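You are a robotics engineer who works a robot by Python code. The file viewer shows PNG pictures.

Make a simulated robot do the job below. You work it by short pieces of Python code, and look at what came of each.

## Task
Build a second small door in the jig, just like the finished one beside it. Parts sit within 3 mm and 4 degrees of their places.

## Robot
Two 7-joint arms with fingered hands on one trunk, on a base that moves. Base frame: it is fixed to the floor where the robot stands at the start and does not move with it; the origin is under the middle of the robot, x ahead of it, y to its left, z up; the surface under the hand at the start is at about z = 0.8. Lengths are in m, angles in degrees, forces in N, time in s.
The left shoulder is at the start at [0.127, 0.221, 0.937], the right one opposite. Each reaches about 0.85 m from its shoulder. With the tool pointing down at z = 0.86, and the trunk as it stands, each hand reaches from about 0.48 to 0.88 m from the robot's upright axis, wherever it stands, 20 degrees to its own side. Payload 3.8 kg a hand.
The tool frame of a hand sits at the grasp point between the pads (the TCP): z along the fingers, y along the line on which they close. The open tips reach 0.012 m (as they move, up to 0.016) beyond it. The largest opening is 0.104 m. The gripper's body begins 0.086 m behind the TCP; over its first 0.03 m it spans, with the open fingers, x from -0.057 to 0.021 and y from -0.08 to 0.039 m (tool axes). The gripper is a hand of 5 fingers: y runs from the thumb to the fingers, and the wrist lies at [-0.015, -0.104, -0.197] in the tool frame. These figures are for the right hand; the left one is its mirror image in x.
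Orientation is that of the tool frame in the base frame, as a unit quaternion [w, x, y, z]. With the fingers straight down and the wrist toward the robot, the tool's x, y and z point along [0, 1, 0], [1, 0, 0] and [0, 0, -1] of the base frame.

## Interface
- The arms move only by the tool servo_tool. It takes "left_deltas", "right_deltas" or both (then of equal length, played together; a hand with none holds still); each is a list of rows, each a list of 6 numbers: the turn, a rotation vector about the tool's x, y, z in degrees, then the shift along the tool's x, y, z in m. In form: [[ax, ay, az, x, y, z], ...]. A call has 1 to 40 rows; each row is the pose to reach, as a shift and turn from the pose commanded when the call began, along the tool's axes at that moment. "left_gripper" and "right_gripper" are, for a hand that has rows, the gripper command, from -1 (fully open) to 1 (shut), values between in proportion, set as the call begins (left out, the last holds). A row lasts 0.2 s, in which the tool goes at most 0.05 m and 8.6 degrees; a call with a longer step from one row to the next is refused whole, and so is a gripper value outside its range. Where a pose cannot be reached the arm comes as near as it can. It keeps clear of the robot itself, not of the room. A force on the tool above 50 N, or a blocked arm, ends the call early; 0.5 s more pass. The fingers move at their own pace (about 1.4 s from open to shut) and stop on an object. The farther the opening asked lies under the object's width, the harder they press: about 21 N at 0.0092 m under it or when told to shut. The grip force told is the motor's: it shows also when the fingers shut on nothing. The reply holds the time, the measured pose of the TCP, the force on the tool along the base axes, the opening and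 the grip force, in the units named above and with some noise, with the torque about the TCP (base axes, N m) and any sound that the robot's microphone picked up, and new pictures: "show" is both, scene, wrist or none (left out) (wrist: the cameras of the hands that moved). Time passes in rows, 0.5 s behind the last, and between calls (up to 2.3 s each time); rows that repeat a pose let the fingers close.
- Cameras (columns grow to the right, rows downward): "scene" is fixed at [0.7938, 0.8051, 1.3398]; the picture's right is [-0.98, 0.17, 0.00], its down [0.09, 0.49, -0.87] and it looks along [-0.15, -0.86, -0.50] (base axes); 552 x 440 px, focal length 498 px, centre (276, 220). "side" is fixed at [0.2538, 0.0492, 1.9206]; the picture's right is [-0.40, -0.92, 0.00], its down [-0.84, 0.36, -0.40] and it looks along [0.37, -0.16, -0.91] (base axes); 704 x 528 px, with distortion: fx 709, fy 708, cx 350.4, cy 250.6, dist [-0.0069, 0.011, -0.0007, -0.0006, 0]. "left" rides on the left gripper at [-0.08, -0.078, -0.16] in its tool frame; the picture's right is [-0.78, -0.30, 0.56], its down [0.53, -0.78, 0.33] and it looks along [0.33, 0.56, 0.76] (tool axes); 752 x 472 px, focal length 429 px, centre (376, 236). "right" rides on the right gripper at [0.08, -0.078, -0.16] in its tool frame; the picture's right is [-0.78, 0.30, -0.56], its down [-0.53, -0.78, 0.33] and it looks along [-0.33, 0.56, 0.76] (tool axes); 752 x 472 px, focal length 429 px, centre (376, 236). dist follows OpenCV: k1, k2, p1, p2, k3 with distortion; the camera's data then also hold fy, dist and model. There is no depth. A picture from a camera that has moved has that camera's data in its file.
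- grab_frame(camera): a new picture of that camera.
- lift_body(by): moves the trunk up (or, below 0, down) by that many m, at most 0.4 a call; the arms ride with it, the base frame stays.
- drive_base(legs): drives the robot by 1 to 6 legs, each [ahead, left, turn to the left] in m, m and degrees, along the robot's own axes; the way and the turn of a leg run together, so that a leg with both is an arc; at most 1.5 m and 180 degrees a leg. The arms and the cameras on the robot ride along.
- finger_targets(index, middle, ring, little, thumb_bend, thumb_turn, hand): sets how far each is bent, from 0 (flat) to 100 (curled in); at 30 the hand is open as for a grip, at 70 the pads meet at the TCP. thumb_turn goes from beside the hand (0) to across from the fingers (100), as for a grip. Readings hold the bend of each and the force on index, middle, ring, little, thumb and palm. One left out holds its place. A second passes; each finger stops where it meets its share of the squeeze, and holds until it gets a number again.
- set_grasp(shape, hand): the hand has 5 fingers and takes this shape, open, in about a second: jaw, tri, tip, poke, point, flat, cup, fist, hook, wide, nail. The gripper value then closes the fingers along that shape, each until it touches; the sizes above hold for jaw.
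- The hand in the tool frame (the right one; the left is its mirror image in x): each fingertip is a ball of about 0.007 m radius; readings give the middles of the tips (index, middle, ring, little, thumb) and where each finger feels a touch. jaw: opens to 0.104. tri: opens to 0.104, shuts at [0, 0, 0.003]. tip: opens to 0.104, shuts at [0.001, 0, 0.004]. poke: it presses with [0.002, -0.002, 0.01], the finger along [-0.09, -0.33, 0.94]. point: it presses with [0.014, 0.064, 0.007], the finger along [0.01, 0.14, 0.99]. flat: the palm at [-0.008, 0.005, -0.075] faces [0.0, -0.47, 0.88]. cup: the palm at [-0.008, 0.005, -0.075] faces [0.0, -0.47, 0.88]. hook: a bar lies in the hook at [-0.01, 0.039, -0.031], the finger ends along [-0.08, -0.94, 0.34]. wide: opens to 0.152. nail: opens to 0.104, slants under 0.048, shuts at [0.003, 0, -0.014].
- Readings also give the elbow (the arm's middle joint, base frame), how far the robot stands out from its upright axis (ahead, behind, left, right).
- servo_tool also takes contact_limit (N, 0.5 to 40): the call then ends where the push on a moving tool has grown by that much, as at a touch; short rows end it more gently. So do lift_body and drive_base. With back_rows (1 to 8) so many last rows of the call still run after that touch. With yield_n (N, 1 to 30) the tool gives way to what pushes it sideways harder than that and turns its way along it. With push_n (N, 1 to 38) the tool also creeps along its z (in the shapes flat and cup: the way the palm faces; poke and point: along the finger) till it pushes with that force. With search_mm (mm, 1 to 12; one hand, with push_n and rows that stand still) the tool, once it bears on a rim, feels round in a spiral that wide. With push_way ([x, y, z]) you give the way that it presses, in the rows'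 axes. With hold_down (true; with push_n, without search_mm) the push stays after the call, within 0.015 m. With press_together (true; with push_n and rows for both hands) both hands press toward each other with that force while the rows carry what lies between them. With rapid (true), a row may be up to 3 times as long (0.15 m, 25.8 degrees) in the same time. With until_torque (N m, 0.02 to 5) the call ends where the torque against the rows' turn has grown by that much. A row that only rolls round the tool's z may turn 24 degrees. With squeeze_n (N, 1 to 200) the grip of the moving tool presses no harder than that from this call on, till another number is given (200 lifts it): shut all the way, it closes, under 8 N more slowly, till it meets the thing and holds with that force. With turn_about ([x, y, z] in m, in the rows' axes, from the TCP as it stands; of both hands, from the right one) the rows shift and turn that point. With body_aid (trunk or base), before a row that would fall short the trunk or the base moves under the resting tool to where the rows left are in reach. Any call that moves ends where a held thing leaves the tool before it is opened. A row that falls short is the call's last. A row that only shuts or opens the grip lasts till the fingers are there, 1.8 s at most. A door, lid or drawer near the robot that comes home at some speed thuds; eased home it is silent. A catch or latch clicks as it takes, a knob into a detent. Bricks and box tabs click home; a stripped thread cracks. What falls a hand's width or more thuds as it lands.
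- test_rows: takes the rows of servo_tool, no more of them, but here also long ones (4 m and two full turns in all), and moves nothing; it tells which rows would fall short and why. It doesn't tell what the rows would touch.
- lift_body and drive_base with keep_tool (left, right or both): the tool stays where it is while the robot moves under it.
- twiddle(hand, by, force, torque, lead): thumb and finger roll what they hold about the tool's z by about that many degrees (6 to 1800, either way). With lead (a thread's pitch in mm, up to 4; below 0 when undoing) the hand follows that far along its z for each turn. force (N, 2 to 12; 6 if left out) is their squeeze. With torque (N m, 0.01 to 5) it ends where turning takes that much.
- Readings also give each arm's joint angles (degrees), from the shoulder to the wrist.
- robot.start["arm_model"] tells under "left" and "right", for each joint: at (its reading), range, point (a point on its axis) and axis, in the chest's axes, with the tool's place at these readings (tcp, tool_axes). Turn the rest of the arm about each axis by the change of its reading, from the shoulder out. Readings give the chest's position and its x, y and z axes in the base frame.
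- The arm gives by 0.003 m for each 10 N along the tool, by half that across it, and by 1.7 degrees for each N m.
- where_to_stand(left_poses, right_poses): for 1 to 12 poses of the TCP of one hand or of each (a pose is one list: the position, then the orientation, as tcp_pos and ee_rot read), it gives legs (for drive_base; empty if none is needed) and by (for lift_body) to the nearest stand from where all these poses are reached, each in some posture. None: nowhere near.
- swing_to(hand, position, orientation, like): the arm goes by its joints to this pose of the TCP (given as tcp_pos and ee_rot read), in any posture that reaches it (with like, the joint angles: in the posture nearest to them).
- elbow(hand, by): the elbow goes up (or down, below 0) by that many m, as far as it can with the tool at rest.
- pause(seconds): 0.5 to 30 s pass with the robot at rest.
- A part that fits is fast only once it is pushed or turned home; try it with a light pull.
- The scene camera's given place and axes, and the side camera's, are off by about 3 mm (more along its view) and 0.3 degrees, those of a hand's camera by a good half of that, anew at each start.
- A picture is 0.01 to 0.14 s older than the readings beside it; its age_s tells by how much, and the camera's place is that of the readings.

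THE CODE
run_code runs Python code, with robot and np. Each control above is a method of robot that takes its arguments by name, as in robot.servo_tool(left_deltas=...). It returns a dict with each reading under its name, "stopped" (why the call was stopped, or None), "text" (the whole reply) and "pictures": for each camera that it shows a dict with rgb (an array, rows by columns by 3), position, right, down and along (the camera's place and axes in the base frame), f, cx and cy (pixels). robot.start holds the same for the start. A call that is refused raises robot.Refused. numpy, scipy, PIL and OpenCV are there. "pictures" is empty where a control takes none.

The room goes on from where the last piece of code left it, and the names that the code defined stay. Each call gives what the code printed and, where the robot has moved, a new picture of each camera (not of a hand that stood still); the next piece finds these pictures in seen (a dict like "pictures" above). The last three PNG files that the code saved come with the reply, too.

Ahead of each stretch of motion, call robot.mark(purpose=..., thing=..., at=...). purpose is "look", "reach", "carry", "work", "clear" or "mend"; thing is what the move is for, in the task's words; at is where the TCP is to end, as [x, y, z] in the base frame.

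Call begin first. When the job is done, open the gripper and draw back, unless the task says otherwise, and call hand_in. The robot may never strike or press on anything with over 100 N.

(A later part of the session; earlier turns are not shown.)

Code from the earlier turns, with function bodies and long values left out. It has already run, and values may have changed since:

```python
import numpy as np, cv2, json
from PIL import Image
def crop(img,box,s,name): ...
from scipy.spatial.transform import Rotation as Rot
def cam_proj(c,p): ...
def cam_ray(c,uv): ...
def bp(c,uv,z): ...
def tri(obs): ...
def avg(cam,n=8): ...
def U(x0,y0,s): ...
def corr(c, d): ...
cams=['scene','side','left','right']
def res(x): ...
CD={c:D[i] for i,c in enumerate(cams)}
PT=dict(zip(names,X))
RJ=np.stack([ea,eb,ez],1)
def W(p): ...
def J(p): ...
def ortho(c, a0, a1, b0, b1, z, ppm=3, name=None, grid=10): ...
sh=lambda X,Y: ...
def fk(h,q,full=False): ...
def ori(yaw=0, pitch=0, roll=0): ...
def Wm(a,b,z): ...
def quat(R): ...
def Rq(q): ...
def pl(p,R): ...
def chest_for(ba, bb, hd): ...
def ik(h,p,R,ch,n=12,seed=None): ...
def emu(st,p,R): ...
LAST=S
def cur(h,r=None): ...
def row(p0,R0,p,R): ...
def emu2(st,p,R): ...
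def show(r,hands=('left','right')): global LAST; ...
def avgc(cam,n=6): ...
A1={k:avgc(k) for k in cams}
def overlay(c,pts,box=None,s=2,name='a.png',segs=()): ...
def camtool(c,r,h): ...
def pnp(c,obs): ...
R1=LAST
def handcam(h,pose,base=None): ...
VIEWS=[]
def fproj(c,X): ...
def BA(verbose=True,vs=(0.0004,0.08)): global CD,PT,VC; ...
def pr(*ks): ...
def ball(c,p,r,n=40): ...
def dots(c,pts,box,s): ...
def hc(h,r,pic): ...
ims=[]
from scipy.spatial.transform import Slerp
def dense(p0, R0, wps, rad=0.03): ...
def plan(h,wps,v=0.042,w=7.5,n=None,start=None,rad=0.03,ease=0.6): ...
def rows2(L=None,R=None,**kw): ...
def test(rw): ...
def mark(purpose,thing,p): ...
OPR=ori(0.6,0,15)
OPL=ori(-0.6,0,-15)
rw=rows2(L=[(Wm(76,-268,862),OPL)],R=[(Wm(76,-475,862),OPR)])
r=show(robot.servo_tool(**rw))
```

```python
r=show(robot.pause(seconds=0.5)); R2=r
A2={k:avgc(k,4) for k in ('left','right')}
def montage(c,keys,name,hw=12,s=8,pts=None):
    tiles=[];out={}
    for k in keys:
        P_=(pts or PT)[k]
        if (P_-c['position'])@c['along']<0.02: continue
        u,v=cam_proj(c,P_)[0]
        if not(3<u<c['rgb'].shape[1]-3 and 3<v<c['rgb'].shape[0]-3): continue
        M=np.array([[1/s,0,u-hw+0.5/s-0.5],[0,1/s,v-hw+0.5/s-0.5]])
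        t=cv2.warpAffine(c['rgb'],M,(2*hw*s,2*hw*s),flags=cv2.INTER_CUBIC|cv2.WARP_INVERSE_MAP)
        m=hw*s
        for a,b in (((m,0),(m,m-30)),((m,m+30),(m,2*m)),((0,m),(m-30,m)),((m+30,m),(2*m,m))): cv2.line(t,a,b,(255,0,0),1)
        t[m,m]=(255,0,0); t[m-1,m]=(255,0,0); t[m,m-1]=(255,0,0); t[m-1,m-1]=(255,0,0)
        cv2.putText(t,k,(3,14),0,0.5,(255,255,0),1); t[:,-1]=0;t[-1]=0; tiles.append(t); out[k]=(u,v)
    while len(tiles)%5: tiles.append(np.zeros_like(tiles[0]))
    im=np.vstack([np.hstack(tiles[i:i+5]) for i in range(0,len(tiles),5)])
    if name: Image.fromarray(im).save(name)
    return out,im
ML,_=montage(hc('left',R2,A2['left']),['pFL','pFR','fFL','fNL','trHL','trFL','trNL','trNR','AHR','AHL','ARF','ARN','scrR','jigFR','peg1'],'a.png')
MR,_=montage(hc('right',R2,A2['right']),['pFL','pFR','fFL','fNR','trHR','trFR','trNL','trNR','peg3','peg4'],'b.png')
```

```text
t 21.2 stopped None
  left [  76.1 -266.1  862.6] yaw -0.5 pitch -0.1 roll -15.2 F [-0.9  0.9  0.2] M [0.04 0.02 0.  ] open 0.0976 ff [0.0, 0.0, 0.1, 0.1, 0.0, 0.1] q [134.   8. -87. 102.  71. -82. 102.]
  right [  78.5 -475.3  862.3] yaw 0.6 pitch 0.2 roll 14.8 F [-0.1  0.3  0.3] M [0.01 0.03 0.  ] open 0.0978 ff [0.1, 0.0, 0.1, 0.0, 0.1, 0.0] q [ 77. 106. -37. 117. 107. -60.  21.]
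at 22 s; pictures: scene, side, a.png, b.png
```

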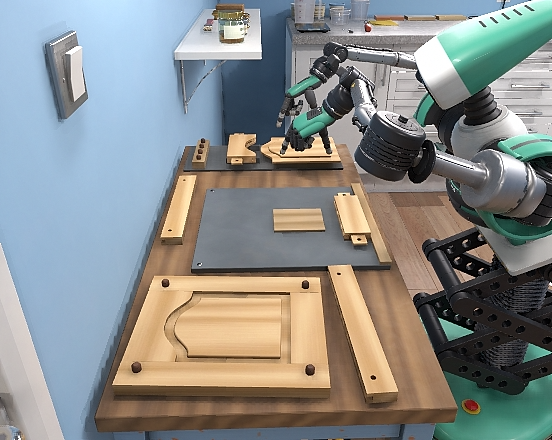

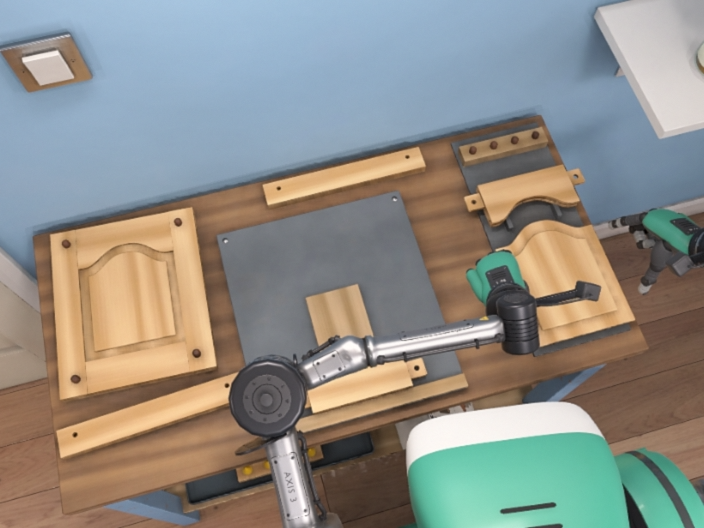

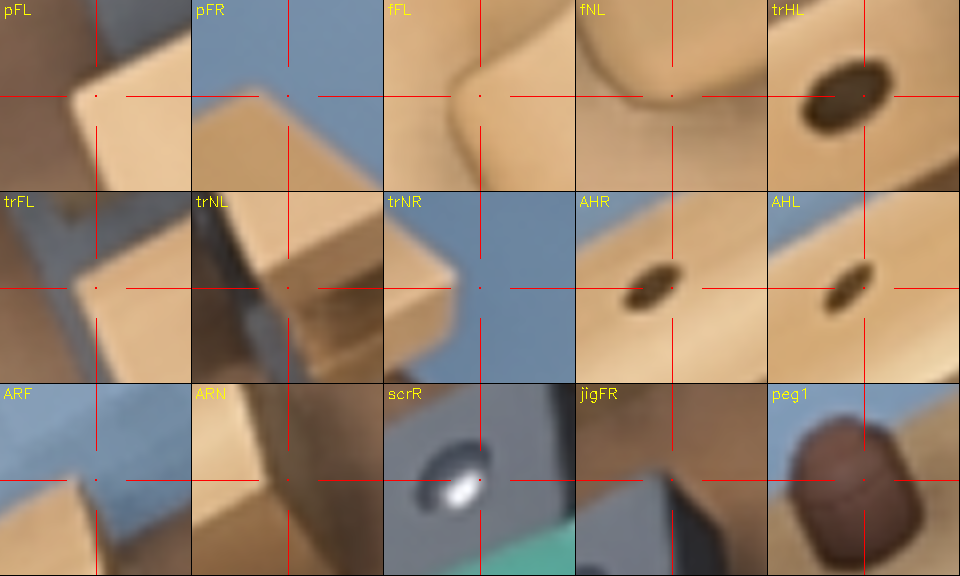

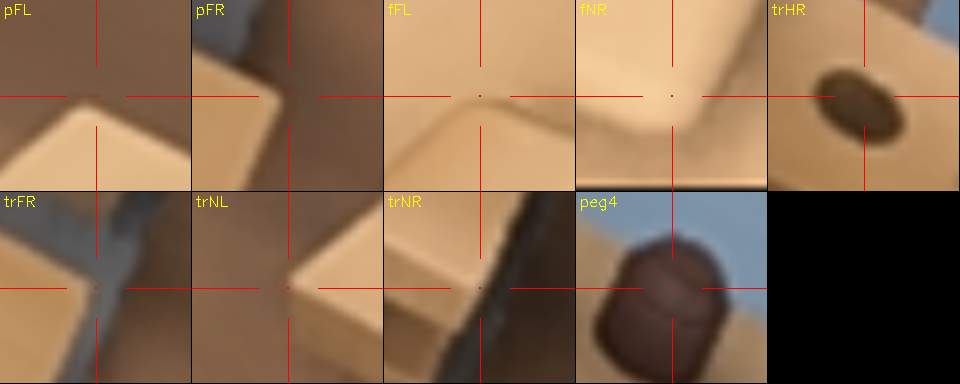

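```python
def frommont(M,picks,hw=12,s=8):
    ks=list(M); out={}
    for k,(X,Y) in picks.items():
        i=ks.index(k); w=2*hw*s
        out[k]=(M[k][0]+(X-(i%5)*w-hw*s)/s, M[k][1]+(Y-(i//5)*w-hw*s)/s)
    return out
oL=frommont(ML,{'pFL':(68,93),'pFR':(256,84),'trHL':(847,97),'trFL':(72,281),'trNL':(260,277),'trNR':(460,275),'AHR':(652,287),'AHL':(848,288),'ARF':(76,475),'ARN':(270,488),'scrR':(455,477),'jigFR':(661,469)})
oR=frommont(MR,{'pFL':(84,101),'pFR':(283,95),'trHR':(860,107),'trFR':(93,285),'trNL':(287,283),'trNR':(478,289)})
VIEWS.append(dict(cam='left',c=handcam('left',cur('left',R2),A2['left']),obs=oL))
VIEWS.append(dict(cam='right',c=handcam('right',cur('right',R2),A2['right']),obs=oR))
BA()
pr('pNL','pFL','pFR','pNR','fNL','brHL','brHR','brFL','brFR','padFL','padNR','jigFR','AHR','trFL','trFR')
```

```text
scene [ 0.4  0.6 -0.1] [-0.14 -0.12 -0.2 ]
side [0.6 0.8 1.6] [-0.05  0.24 -0.09]
left [0.7 0.3 1.9] [-0.14  0.09  0.04]
right [-0.4 -1.1 -1.8] [-0.09  0.32  0.24]
0 scene rms 0.22 [0. 0. 0.] [0. 0. 0.] []
1 side rms 0.23 [-0.  0.  0.] [ 0.  0. -0.] []
2 left rms 0.23 [ 0.1 -0.   0.2] [-0.01 -0.05  0.04] []
3 right rms 0.41 [-0.6 -0.2  0.2] [-0.03  0.09 -0.08] [('jigFR', [1.5, 0.7])]
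4 left rms 0.33 [ 0.2  0.2 -0.1] [ 0.03  0.02 -0.  ] [('ARN', [0.2, 1.1])]
5 right rms 0.31 [ 0.5  0.1 -0.1] [-0.01 -0.11  0.01] []
6 left rms 0.23 [-0.3 -0.2 -0.2] [-0.01  0.04 -0.04] []
7 right rms 0.21 [0.1 0.1 0. ] [ 0.   -0.01  0.01] []
pNL [ -19.3 -283.   829.4]
pFL [ 157.9 -282.8  829.5]
pFR [ 158.  -457.9  829.4]
pNR [ -19.3 -457.4  829.5]
fNL [   3.4 -305.7  833.9]
brHL [  0.   95.7 826.3]
brHR [  0.  -94.1 826.4]
brFL [ 26.3  81.1 831.1]
brFR [ 25.9 -78.8 831.1]
padFL [163.2  45.9 818.7]
padNR [ 59.  -43.4 818.8]
jigFR [ 317.8 -161.9  811.7]
AHR [ 375.4 -195.9  819.9]
trFL [ 275.4 -290.3  842.4]
trFR [ 275.4 -449.8  842.4]
at 22 s; pictures: none, as the robot has not moved
```

```python
rw=rows2(L=[(Wm(76,-271.5,828),OPL)],R=[(Wm(76,-469,828),OPR)],v=0.01)
r=show(robot.servo_tool(contact_limit=4,**rw))
if r['stopped'] is None:
    Z=[[0.]*6]*10
    r=show(robot.servo_tool(left_deltas=Z,right_deltas=Z,push_n=8,press_together=True))
    print(r['text'])
```

```text
t 26.9 stopped None
  left [  76.9 -273.1  828.6] yaw -0.4 pitch -0.1 roll -14.7 F [0.  1.1 0.9] M [ 0.01  0.01 -0.01] open 0.0976 ff [0.0, 0.0, 0.0, 0.0, 0.0, 0.0] q [132.   6. -90. 102.  68. -81. 104.]
  right [  74.5 -466.5  827.6] yaw 0.5 pitch 0.2 roll 15.3 F [ 0.  -0.1 -0.3] M [ 0.04  0.04 -0.03] open 0.0978 ff [0.0, 0.0, 0.1, 0.0, 0.0, 0.0] q [ 76. 108. -43. 121. 106. -52.  22.]
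   ["left joints allow a turn about the tool's z of: [190.0, -90.0]", "right joints allow a turn about the tool's z of: [70.0, -120.0]"]
t 29.7 stopped None
  left [  79.8 -276.9  827. ] yaw -0.1 pitch 0.2 roll -14.3 F [ 1.2 12.1  0.8] M [ 0.   -0.08  0.09] open 0.0893 ff [7.0, 0.0, 0.0, 0.0, 4.7, 0.0] q [132.   6. -90. 101.  67. -81. 104.]
  right [  75.5 -463.7  826.9] yaw 0.3 pitch 0.2 roll 15.1 F [  0.6 -11.5  -0.1] M [-0.04 -0.14 -0.08] open 0.0897 ff [6.8, 0.1, 0.0, 0.0, 4.8, 0.0] q [ 76. 108. -42. 122. 105. -52.  23.]
   ["left joints allow a turn about the tool's z of: [180.0, -90.0]", "right joints allow a turn about the tool's z of: [70.0, -120.0]"]
t: 29.7
left_tcp_pos: [0.5206, -0.3558, 0.827]
left_ee_rot: [0.083, 0.749, 0.65, -0.093]
left_wrist_force: [2.9, 11.8, 0.8]
left_mean force: [1.29, 6.59, 0.12]
left_moment: [-0.01, -0.08, 0.09]
left_opening: 0.0893
left_finger_force: 0.0
left_shape: tip
left_bend: [36.0, 93.0, 95.0, 96.0, 35.0, 100.0]
left_finger forces: [7.0, 0.0, 0.0, 0.0, 4.7, 0.0]
left_fingertips: [[-0.0001, 0.0523, 0.0041], [0.0086, -0.0028, -0.0467], [0.0242, -0.0069, -0.0549], [0.0366, -0.0097, -0.0606], [-0.0016, -0.0606, 0.0016]]
left_touch: [[-0.0044, 0.0509, 0.0051], -, -, -, [-0.0059, -0.0611, 0.0025]]
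left_joint angles: [131.5, 5.5, -89.7, 101.2, 67.4, -81.2, 104.3]
left_elbow: [0.4704, 0.0488, 1.0158]
right_tcp_pos: [0.4904, -0.5402, 0.8269]
right_ee_rot: [-0.085, 0.747, 0.652, 0.1]
right_wrist_force: [-1.0, -11.5, -0.1]
right_mean force: [-0.64, -6.25, 0.2]
right_moment: [-0.06, -0.13, -0.08]
right_opening: 0.0897
right_finger_force: 0.0
right_shape: tip
right_bend: [33.0, 93.0, 95.0, 96.0, 35.0, 99.0]
right_finger forces: [6.8, 0.1, 0.0, 0.0, 4.8, 0.0]
right_fingertips: [[-0.0002, 0.0556, 0.0028], [-0.0084, -0.0036, -0.0468], [-0.0253, -0.0077, -0.0544], [-0.0358, -0.0088, -0.0621], [-0.0012, -0.0609, 0.0015]]
right_touch: [[0.005, 0.0565, 0.0038], -, -, -, [0.0052, -0.0608, 0.0024]]
right_joint angles: [75.7, 108.1, -42.3, 121.8, 105.2, -52.5, 23.2]
right_elbow: [0.0492, -0.6219, 0.9945]
left joints allow a turn about the tool's z of: [180.0, -90.0]
right joints allow a turn about the tool's z of: [70.0, -120.0]
trunk travel left (down, up): [-0.05, 0.406]
robot x, y, heading: [0.0355, -0.1095, -8.7]
stands out: [0.575, 0.352, 0.354, 0.574]
chest position: [0.1292, -0.1235, 0.9477]
chest axes: [[0.8967, -0.1318, -0.4225], [0.1455, 0.9894, 0.0002], [0.418, -0.0616, 0.9064]]
at 30 s; pictures: scene, right, left, side
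```

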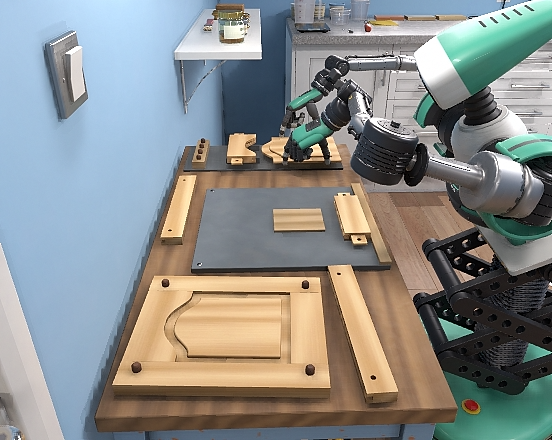

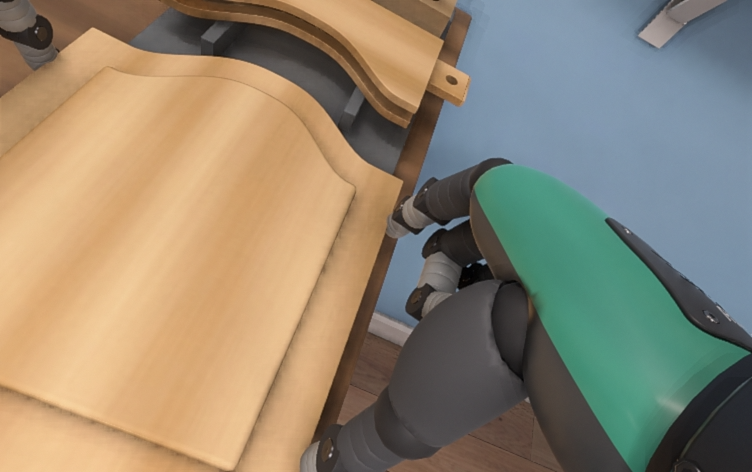

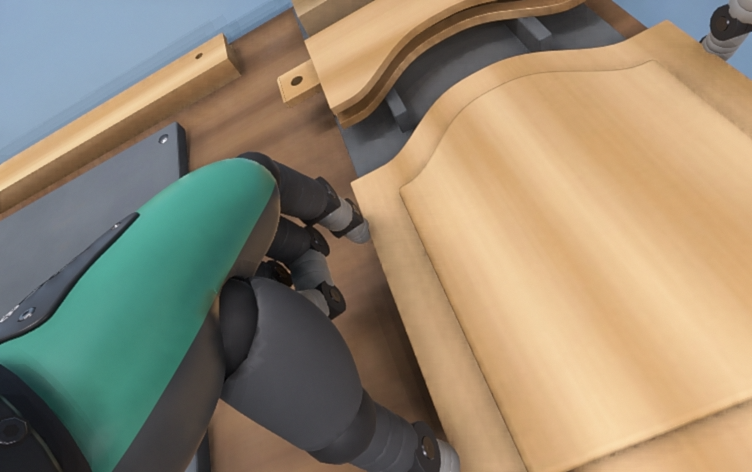

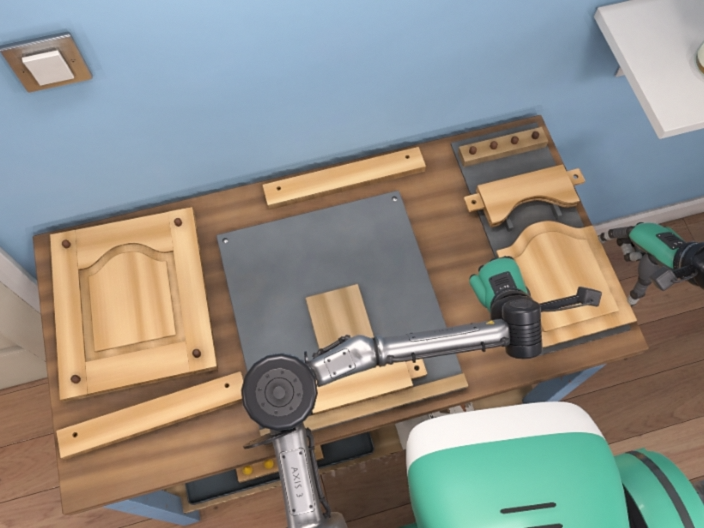

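```python
def both_rows(dw,v=0.02,yaw=0,**kw):
    # dw: list of jig-frame offsets (mm) for the carried thing
    pL,RL=cur('left'); pR,RR=cur('right')
    return rows2(L=[(pL+RJ@np.array(d)/1000,RL) for d in dw],R=[(pR+RJ@np.array(d)/1000,RR) for d in dw],v=v,**kw)
R3=LAST; A3={k:avgc(k,3) for k in ('left','right')}
mark('carry','panel',Wm(116,-93,823))
rw=both_rows([(0,0,28)],v=0.008)
r=show(robot.servo_tool(push_n=10,press_together=True,**rw))
print(r['left_touch'],r['right_touch'],r['left_bend'],r['right_bend'])
```

```text
t 34.1 stopped None
  left [  76.2 -278.3  855.6] yaw 0.2 pitch 0.0 roll -14.7 F [-0.1  8.9 -1.2] M [0.1  0.02 0.41] open 0.0901 ff [8.4, 0.0, 0.0, 0.0, 0.0, 0.0] q [133.   5. -87. 100.  70. -83. 102.]
  right [  75.7 -464.3  854.5] yaw -0.4 pitch 0.1 roll 14.9 F [-0.7 -8.7 -1. ] M [-0.06  0.01 -0.42] open 0.0898 ff [8.6, 0.1, 0.0, 0.0, 0.0, 0.0] q [ 76. 107. -38. 120. 106. -58.  24.]
   ["left joints allow a turn about the tool's z of: [180.0, -80.0]", "right joints allow a turn about the tool's z of: [60.0, -110.0]"]
[[-0.0051, 0.0473, 0.0059], None, None, None, None] [[0.0041, 0.0515, 0.0054], None, None, None, None] [38.0, 93.0, 95.0, 96.0, 35.0, 97.0] [36.0, 93.0, 95.0, 96.0, 35.0, 97.0]
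at 34 s; pictures: scene, right, left, side
```

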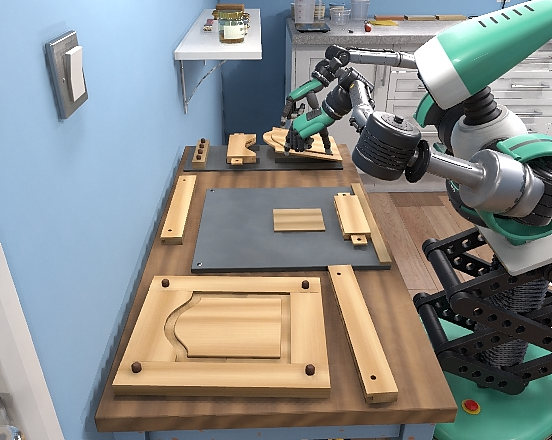

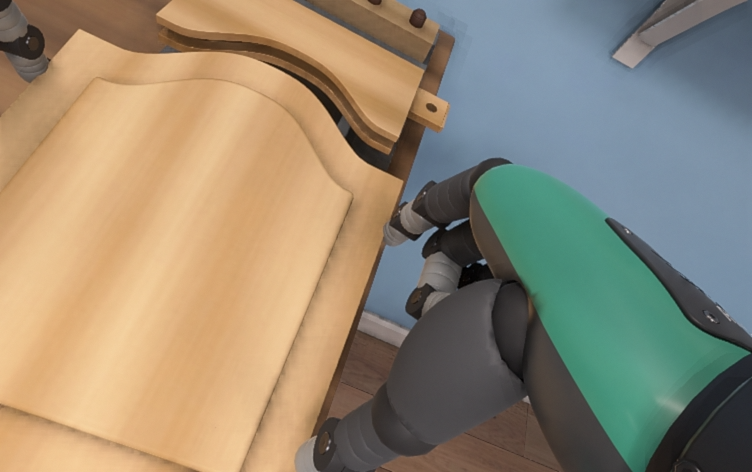

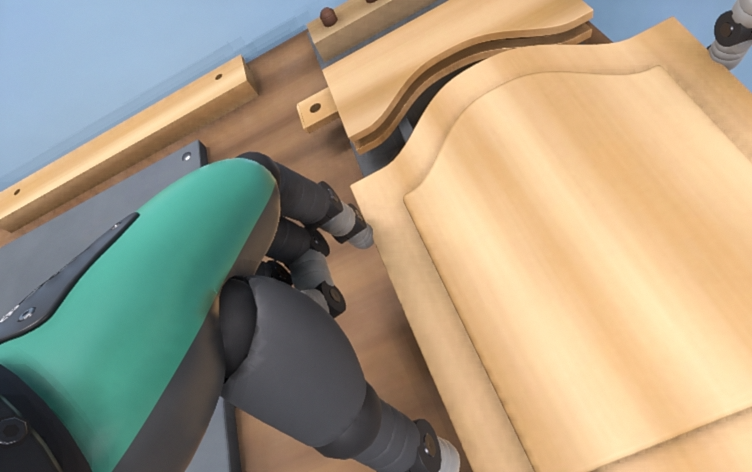

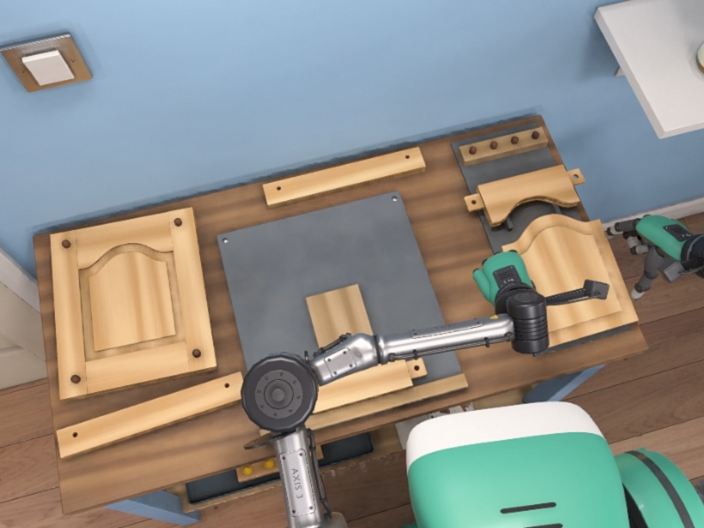

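```python
print(LAST['text']); R4=LAST
A4={k:avgc(k,4) for k in cams}
crop(A4['scene']['rgb'],(215,100,355,180),9,'a.png')
crop(A4['right']['rgb'],(230,150,480,472),4,'b.png')
crop(A4['left']['rgb'],(300,150,550,472),4,'c.png')
```

```text
t: 34.1
left_tcp_pos: [0.5169, -0.3567, 0.8556]
left_ee_rot: [0.084, 0.747, 0.652, -0.096]
left_wrist_force: [1.1, 8.8, -1.2]
left_moment: [0.1, 0.01, 0.41]
left_opening: 0.0901
left_finger_force: 0.1
left_shape: tip
left_bend: [38.0, 93.0, 95.0, 96.0, 35.0, 97.0]
left_finger forces: [8.4, 0.0, 0.0, 0.0, 0.0, 0.0]
left_fingertips: [[-0.0014, 0.0466, 0.0045], [0.0086, -0.0028, -0.0467], [0.0242, -0.0069, -0.0549], [0.0366, -0.0097, -0.0606], [0.0002, -0.0608, 0.0011]]
left_touch: [[-0.0051, 0.0473, 0.0059], -, -, -, -]
left_joint angles: [133.0, 5.2, -86.8, 99.6, 69.9, -83.3, 102.5]
left_elbow: [0.4731, 0.0457, 1.0255]
right_tcp_pos: [0.4905, -0.5408, 0.8545]
right_ee_rot: [-0.084, 0.751, 0.648, 0.099]
right_wrist_force: [-1.9, -8.5, -1.0]
right_moment: [-0.06, 0.02, -0.42]
right_opening: 0.0898
right_finger_force: 0.0
right_shape: tip
right_bend: [36.0, 93.0, 95.0, 96.0, 35.0, 97.0]
right_finger forces: [8.6, 0.1, 0.0, 0.0, 0.0, 0.0]
right_fingertips: [[0.0003, 0.0514, 0.004], [-0.0084, -0.0036, -0.0468], [-0.0253, -0.0077, -0.0544], [-0.0358, -0.0088, -0.0621], [0.0011, -0.0599, 0.0015]]
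right_touch: [[0.0041, 0.0515, 0.0054], -, -, -, -]
right_joint angles: [76.5, 106.9, -37.8, 120.3, 106.2, -57.7, 24.5]
right_elbow: [0.0514, -0.6224, 0.9923]
left joints allow a turn about the tool's z of: [180.0, -80.0]
right joints allow a turn about the tool's z of: [60.0, -110.0]
trunk travel left (down, up): [-0.05, 0.406]
robot x, y, heading: [0.0355, -0.1095, -8.7]
stands out: [0.571, 0.352, 0.354, 0.575]
chest position: [0.1293, -0.1236, 0.9477]
chest axes: [[0.8967, -0.1318, -0.4226], [0.1455, 0.9894, 0.0002], [0.4181, -0.0617, 0.9063]]
at 38 s; pictures: a.png, b.png, c.png
```

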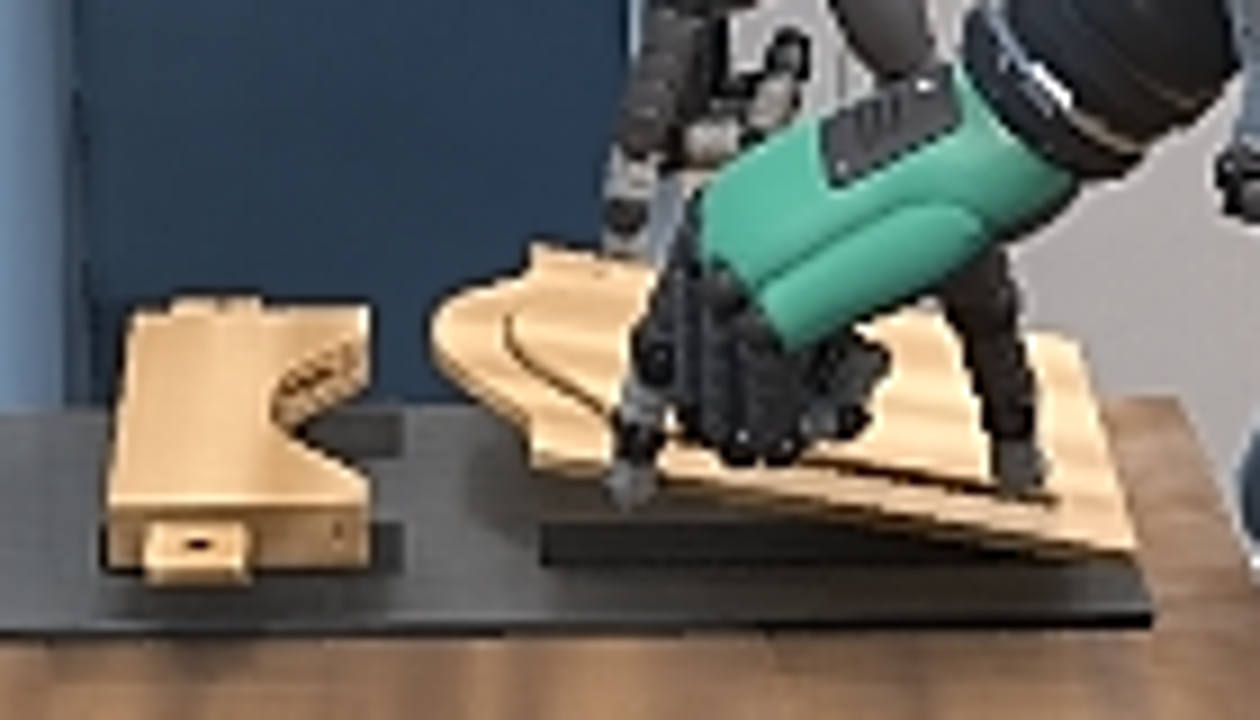

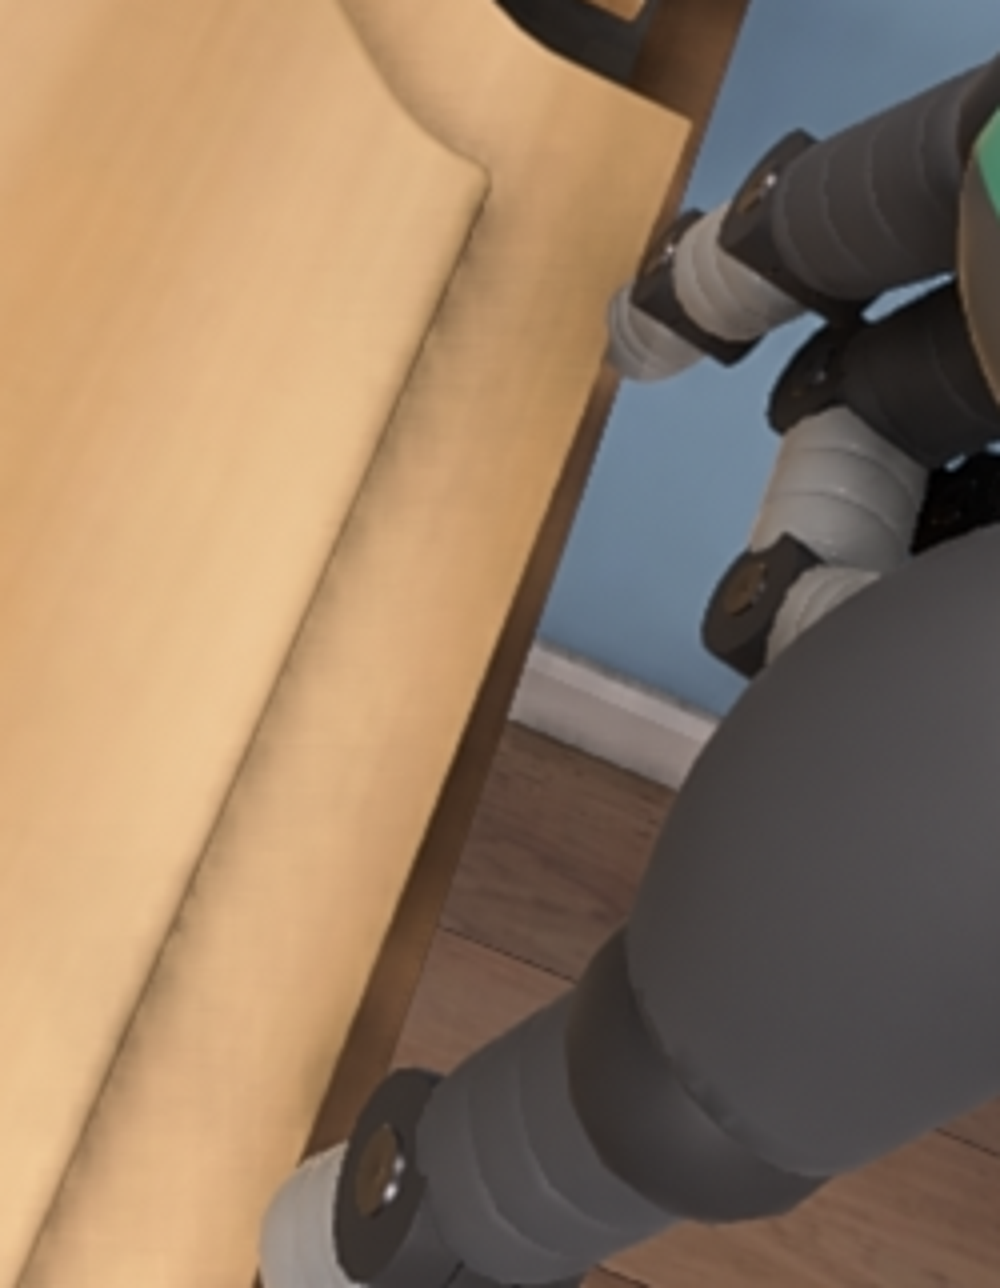

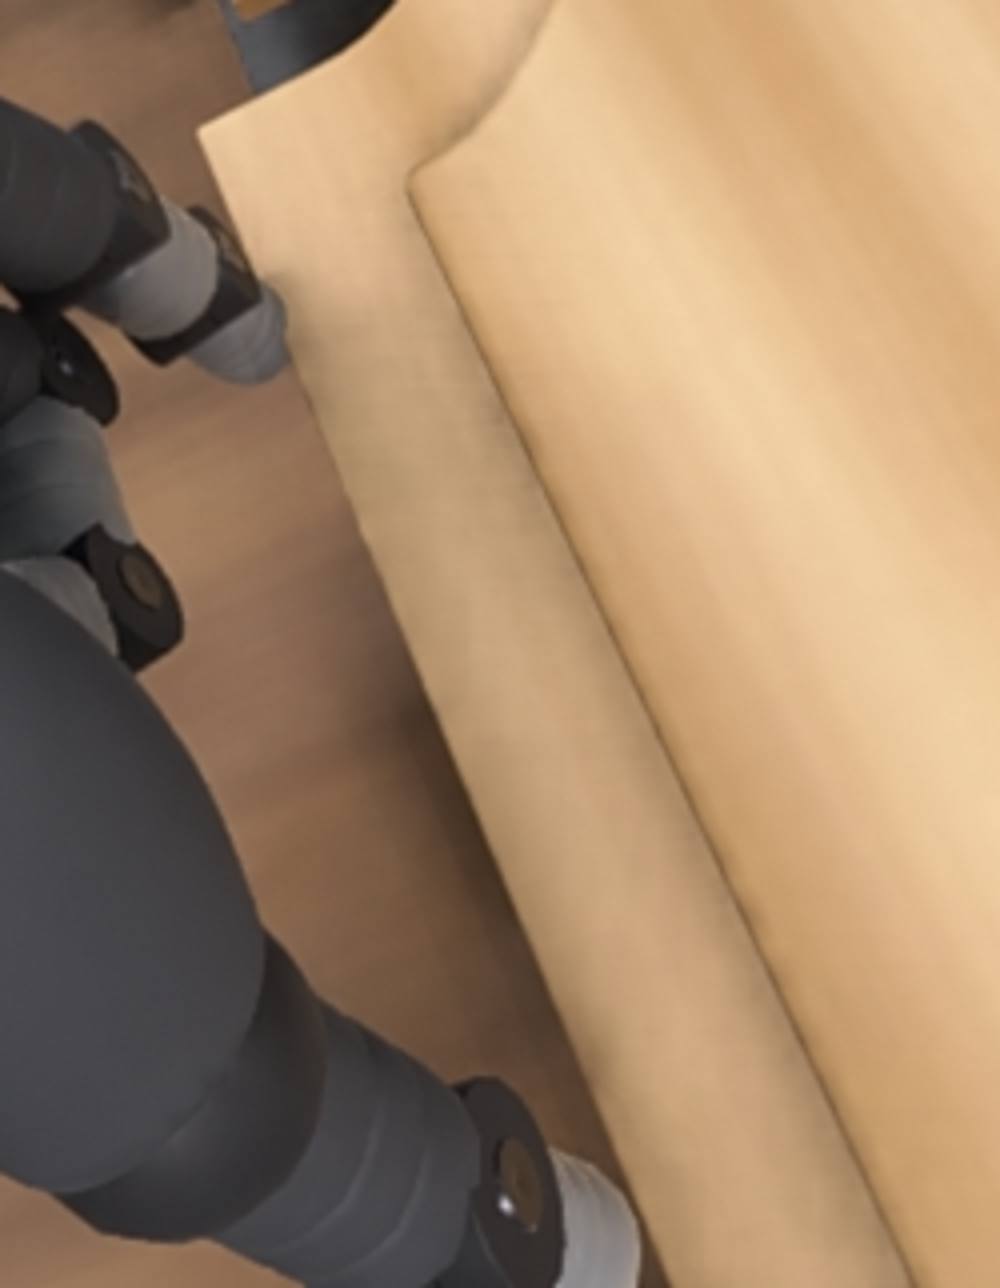

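```python
crop(A4['right']['rgb'],(40,10,420,230),3,'a.png')
crop(A4['left']['rgb'],(330,0,752,240),3,'b.png')
crop(A3['right']['rgb'],(280,160,440,472),4,'c.png')
```

```text
at 38 s; pictures: a.png, b.png, c.png
```

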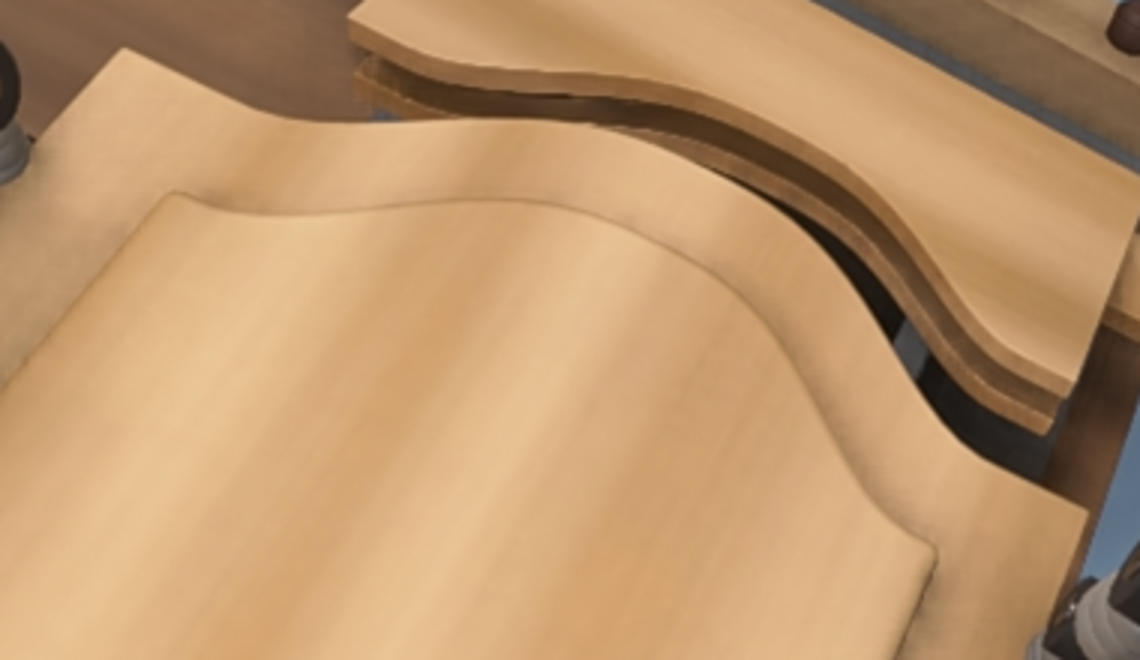

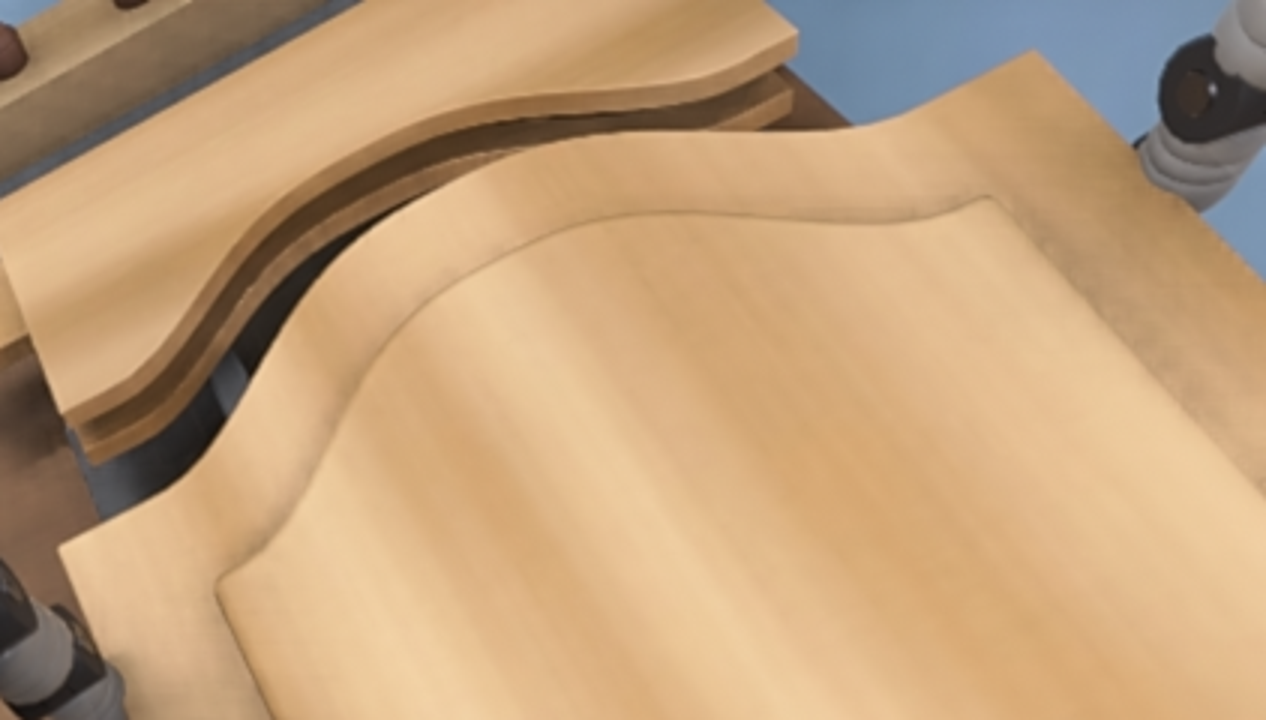

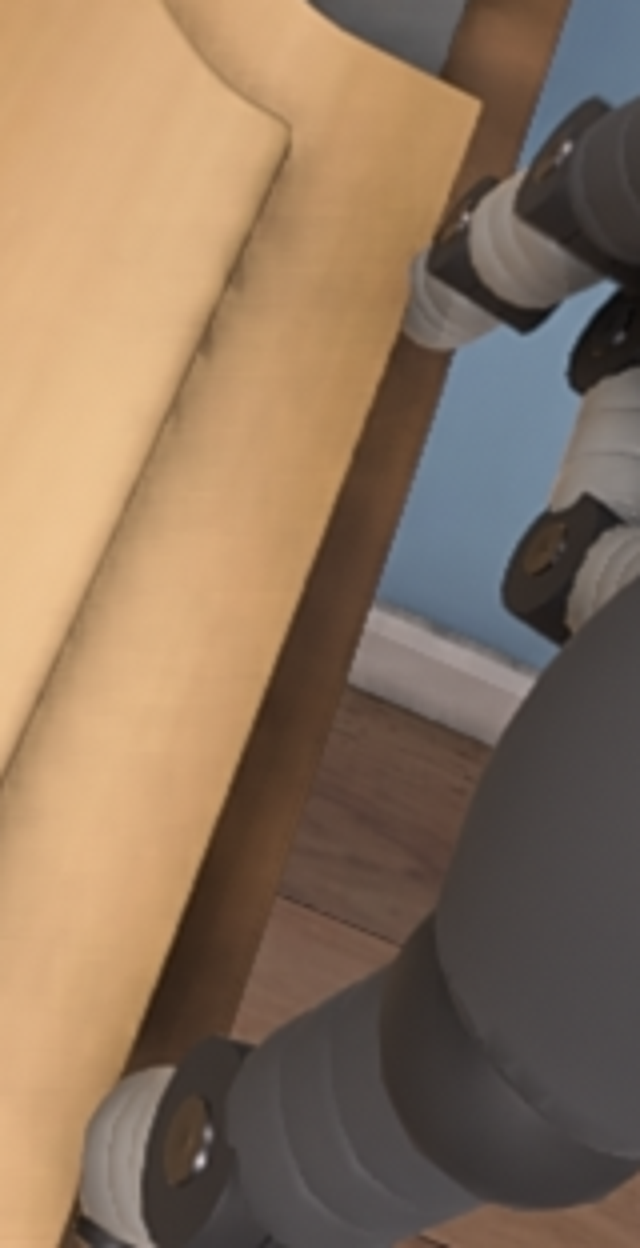

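```python
ra=U(40,10,3); la=U(330,0,3); s9=U(215,100,9)
cR=hc('right',R4,A4['right']); cL=hc('left',R4,A4['left']); cS=corr(A4['scene'],CD['scene'])
for n,o in {'pFL':[(cR,ra(123,46)),(cL,la(57,549))],'pFR':[(cR,ra(1089,512)),(cL,la(1031,49))],'trNL':[(cR,ra(348,17)),(cL,la(62,414))],'trNR':[(cR,ra(1076,385)),(cL,la(797,30))]}.items():
    p,e=tri(o); print(n,np.round(J(p)*1000,1),np.ravel(e))
pr('trNL','trNR')
for rr in (R3,R4):
  for h in ('left','right'):
    p,R=cur(h,rr)
    for i in (0,4):
        t=rr[h+'_touch'][i]
        print(h,i,'tip',np.round(J(p+R@np.array(rr[h+'_fingertips'][i]))*1000,1),'touch',None if t is None else np.round(J(p+R@np.array(t))*1000,1))
def bpb(c,uv,b):
    d=cam_ray(c,uv); o=J(c['position']); dj=d@RJ; return (o+dj*(b/1000-o[1])/dj[1])*1000
print(bpb(cS,s9(1136,548),-284),bpb(cS,s9(531,455),-284))
print('bearer',bpb(cS,s9(541,522),-325),bpb(cS,s9(541,565),-325))
```

```text
pFL [ 150.1 -285.4  861.4] [-0.2  0.6 -0.2 -0.5]
pFR [ 149.6 -457.6  863.9] [-0.3  0.6 -0.3 -0.8]
trNL [ 198.1 -292.9  843.9] [-0.1  0.2 -0.1 -0.2]
trNR [ 196.8 -449.7  845.6] [-0.   0.1 -0.  -0.1]
trNL [ 200.2 -290.5  842.2]
trNR [ 201.1 -449.9  842.4]
left 0 tip [ 132.1 -278.1  823.2] touch [ 130.7 -282.5  823.3]
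left 4 tip [  19.2 -278.8  825.6] touch [  18.7 -283.2  825.8]
right 0 tip [ 131.1 -463.   824.3] touch [ 132.  -457.7  824.7]
right 4 tip [  14.7 -464.7  824.9] touch [  14.7 -458.3  825.7]
left 0 tip [ 122.9 -280.6  851.6] touch [ 123.6 -284.6  851.2]
left 4 tip [  15.4 -278.7  854.5] touch None
right 0 tip [ 127.1 -463.4  850.8] touch [ 127.3 -459.4  850.4]
right 4 tip [  15.8 -462.4  853.2] touch None
[ -20.9988 -284.      828.4584] [ 153.9564 -284.      859.0519]
bearer [ 149.8054 -325.      821.3253] [ 149.7888 -325.      807.5291]
at 38 s; pictures: none, as the robot has not moved
```

```python
def about(h,piv_tool,d=(0,0,0),yaw=0,pitch=0,roll=0,start=None):
    p,R=start or cur(h); c=p+R@np.array(piv_tool)
    Q=RJ@Rot.from_euler('z',yaw,degrees=True).as_matrix()@Rot.from_euler('x',roll,degrees=True).as_matrix()@Rot.from_euler('y',-pitch,degrees=True).as_matrix()@RJ.T
    return c+Q@(p-c)+RJ@np.array(d)/1000,Q@R
def tips(r=None,hands=('left','right'),idx=(0,4)):
    r=r or LAST
    for h in hands:
        p,R=cur(h,r)
        for i in idx:
            t=(r.get(h+'_touch') or [None]*5)[i]
            print('   ',h,i,'tip',np.round(J(p+R@np.array(r[h+'_fingertips'][i]))*1000,1),'touch',None if t is None else np.round(J(p+R@np.array(t))*1000,1),'bend',r[h+'_bend'][i])
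mark('mend','panel',Wm(76,-464,826))
iL=LAST['left_fingertips'][0]; iR=LAST['right_fingertips'][0]
rw=rows2(L=[about('left',iL,(0,0,-14),-2.2,0.7),about('left',iL,(0,0,-27.5),-2.2,1.5)],R=[about('right',iR,(0,0,-14),2.2,0.6),about('right',iR,(0,0,-27),2.2,1.2)],v=0.006)
r=show(robot.servo_tool(**rw)); tips()
```

```text
t 40.2 stopped None
  left [  76.8 -275.8  827.5] yaw -2.1 pitch 1.5 roll -14.7 F [-1.2 10.2 -1.3] M [0.04 0.02 0.46] open 0.0898 ff [9.7, 0.0, 0.0, 0.1, 0.1, 0.1] q [131.   6. -90. 103.  66. -80. 104.]
  right [  74.1 -466.8  829.1] yaw 1.9 pitch 1.3 roll 15.0 F [ -1.1 -10.9  -0.3] M [-0.04  0.06 -0.47] open 0.0906 ff [9.9, 0.1, 0.1, 0.1, 0.1, 0.1] q [ 76. 109. -44. 121. 107. -51.  20.]
   ["left joints allow a turn about the tool's z of: [180.0, -90.0]", "right joints allow a turn about the tool's z of: [70.0, -120.0]"]
    left 0 tip [ 125.8 -279.   823.8] touch [ 126.6 -284.   824.3] bend 37.0
    left 4 tip [  16.1 -274.1  824.9] touch None bend 35.0
    right 0 tip [ 124.4 -464.3  826.5] touch [ 125.  -460.3  826.1] bend 36.0
    right 4 tip [  15.3 -468.   826.5] touch None bend 34.0
at 40 s; pictures: scene, right, left, side
```

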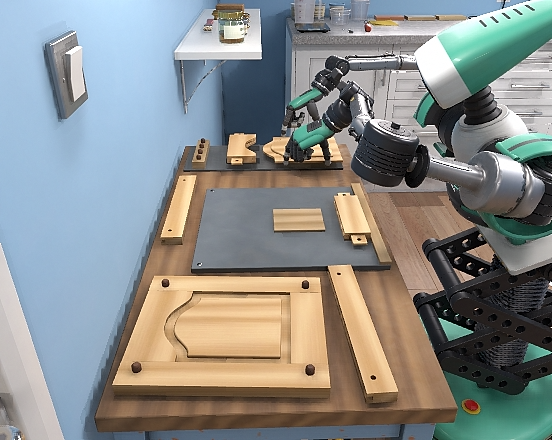

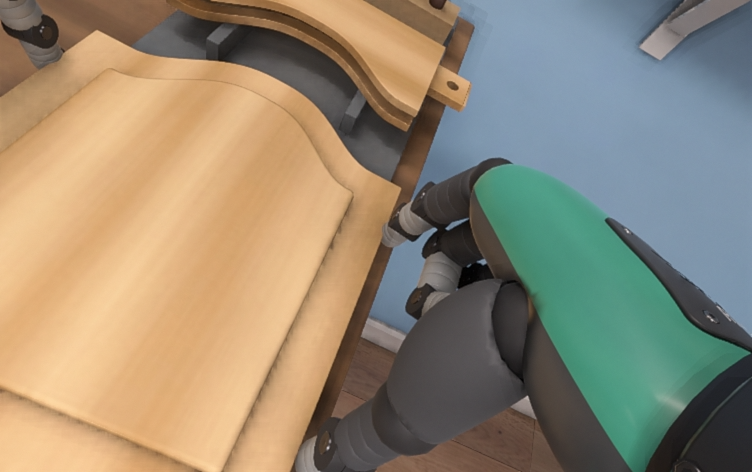

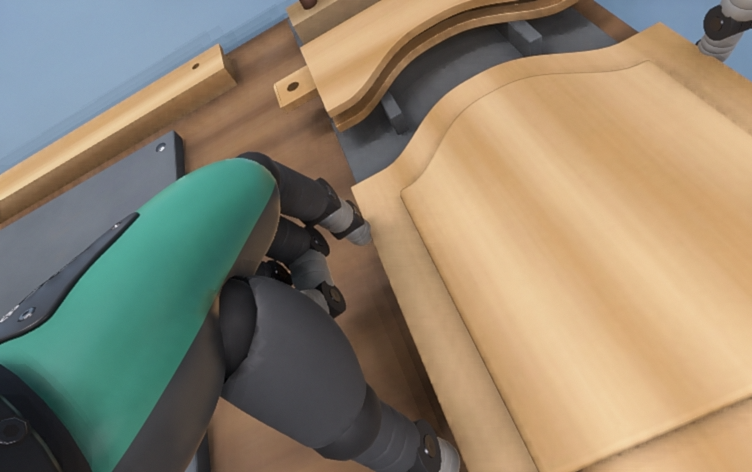

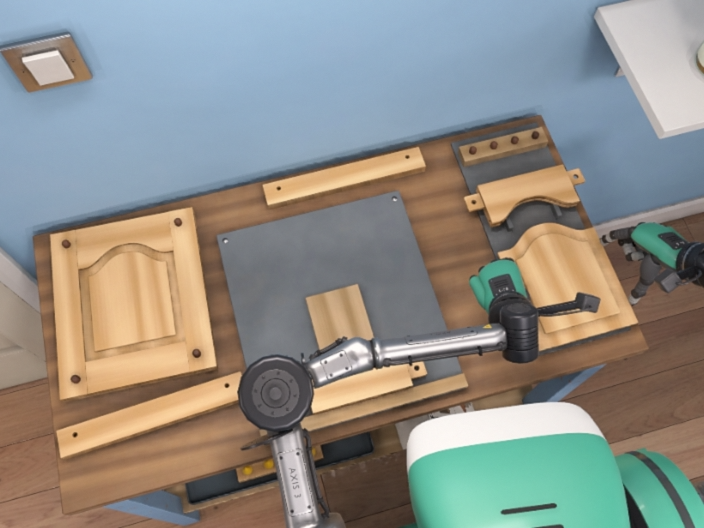

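```python
def mv(h,d=(0,0,0),yaw=0,pitch=0,roll=0,start=None): return about(h,(0,0,0),d,yaw,pitch,roll,start)
a1=about('left',iL,(0,0,-0.5),0,1.0); a2=about('right',iR,(0,0,-1.5),0,1.2)
rw=rows2(L=[a1,mv('left',(0,-3.5,0),2.8,start=a1)],R=[a2,mv('right',(0,3.5,0),-2.8,start=a2)],v=0.002,w=1.0)
r=show(robot.servo_tool(**rw)); tips()
A5={k:avgc(k,3) for k in cams}; R5=r
ortho(corr(A5['side'],CD['side']),-50,300,-500,-240,0.829,3,'a.png');
```

```text
t 44.0 stopped None
  left [  76.8 -277.9  825.4] yaw -0.3 pitch 2.8 roll -14.4 F [-0.9 12.1  1.3] M [ 0.03 -0.01  0.18] open 0.0884 ff [8.3, 0.0, 0.0, 0.0, 4.1, 0.0] q [131.   5. -90. 103.  64. -82. 107.]
  right [  74.9 -464.5  826. ] yaw -0.2 pitch 2.5 roll 14.8 F [  0.5 -12.1   0.6] M [-0.03  0.02 -0.38] open 0.0882 ff [10.4, 0.0, 0.0, 0.1, 1.8, 0.0] q [ 76. 110. -44. 124. 104. -48.  24.]
   ["left joints allow a turn about the tool's z of: [190.0, -90.0]", "right joints allow a turn about the tool's z of: [70.0, -130.0]"]
    left 0 tip [ 127.8 -278.6  823.7] touch [ 128.2 -284.   824.8] bend 35.0
    left 4 tip [  19.7 -277.3  820.7] touch [  19.9 -282.1  822.8] bend 36.0
    right 0 tip [ 125.3 -462.5  824.4] touch [ 124.7 -459.5  824.9] bend 37.0
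    right 4 tip [  15.4 -465.2  822. ] touch [  15.8 -457.8  822.9] bend 34.0
at 45 s; pictures: scene, side, a.png
```

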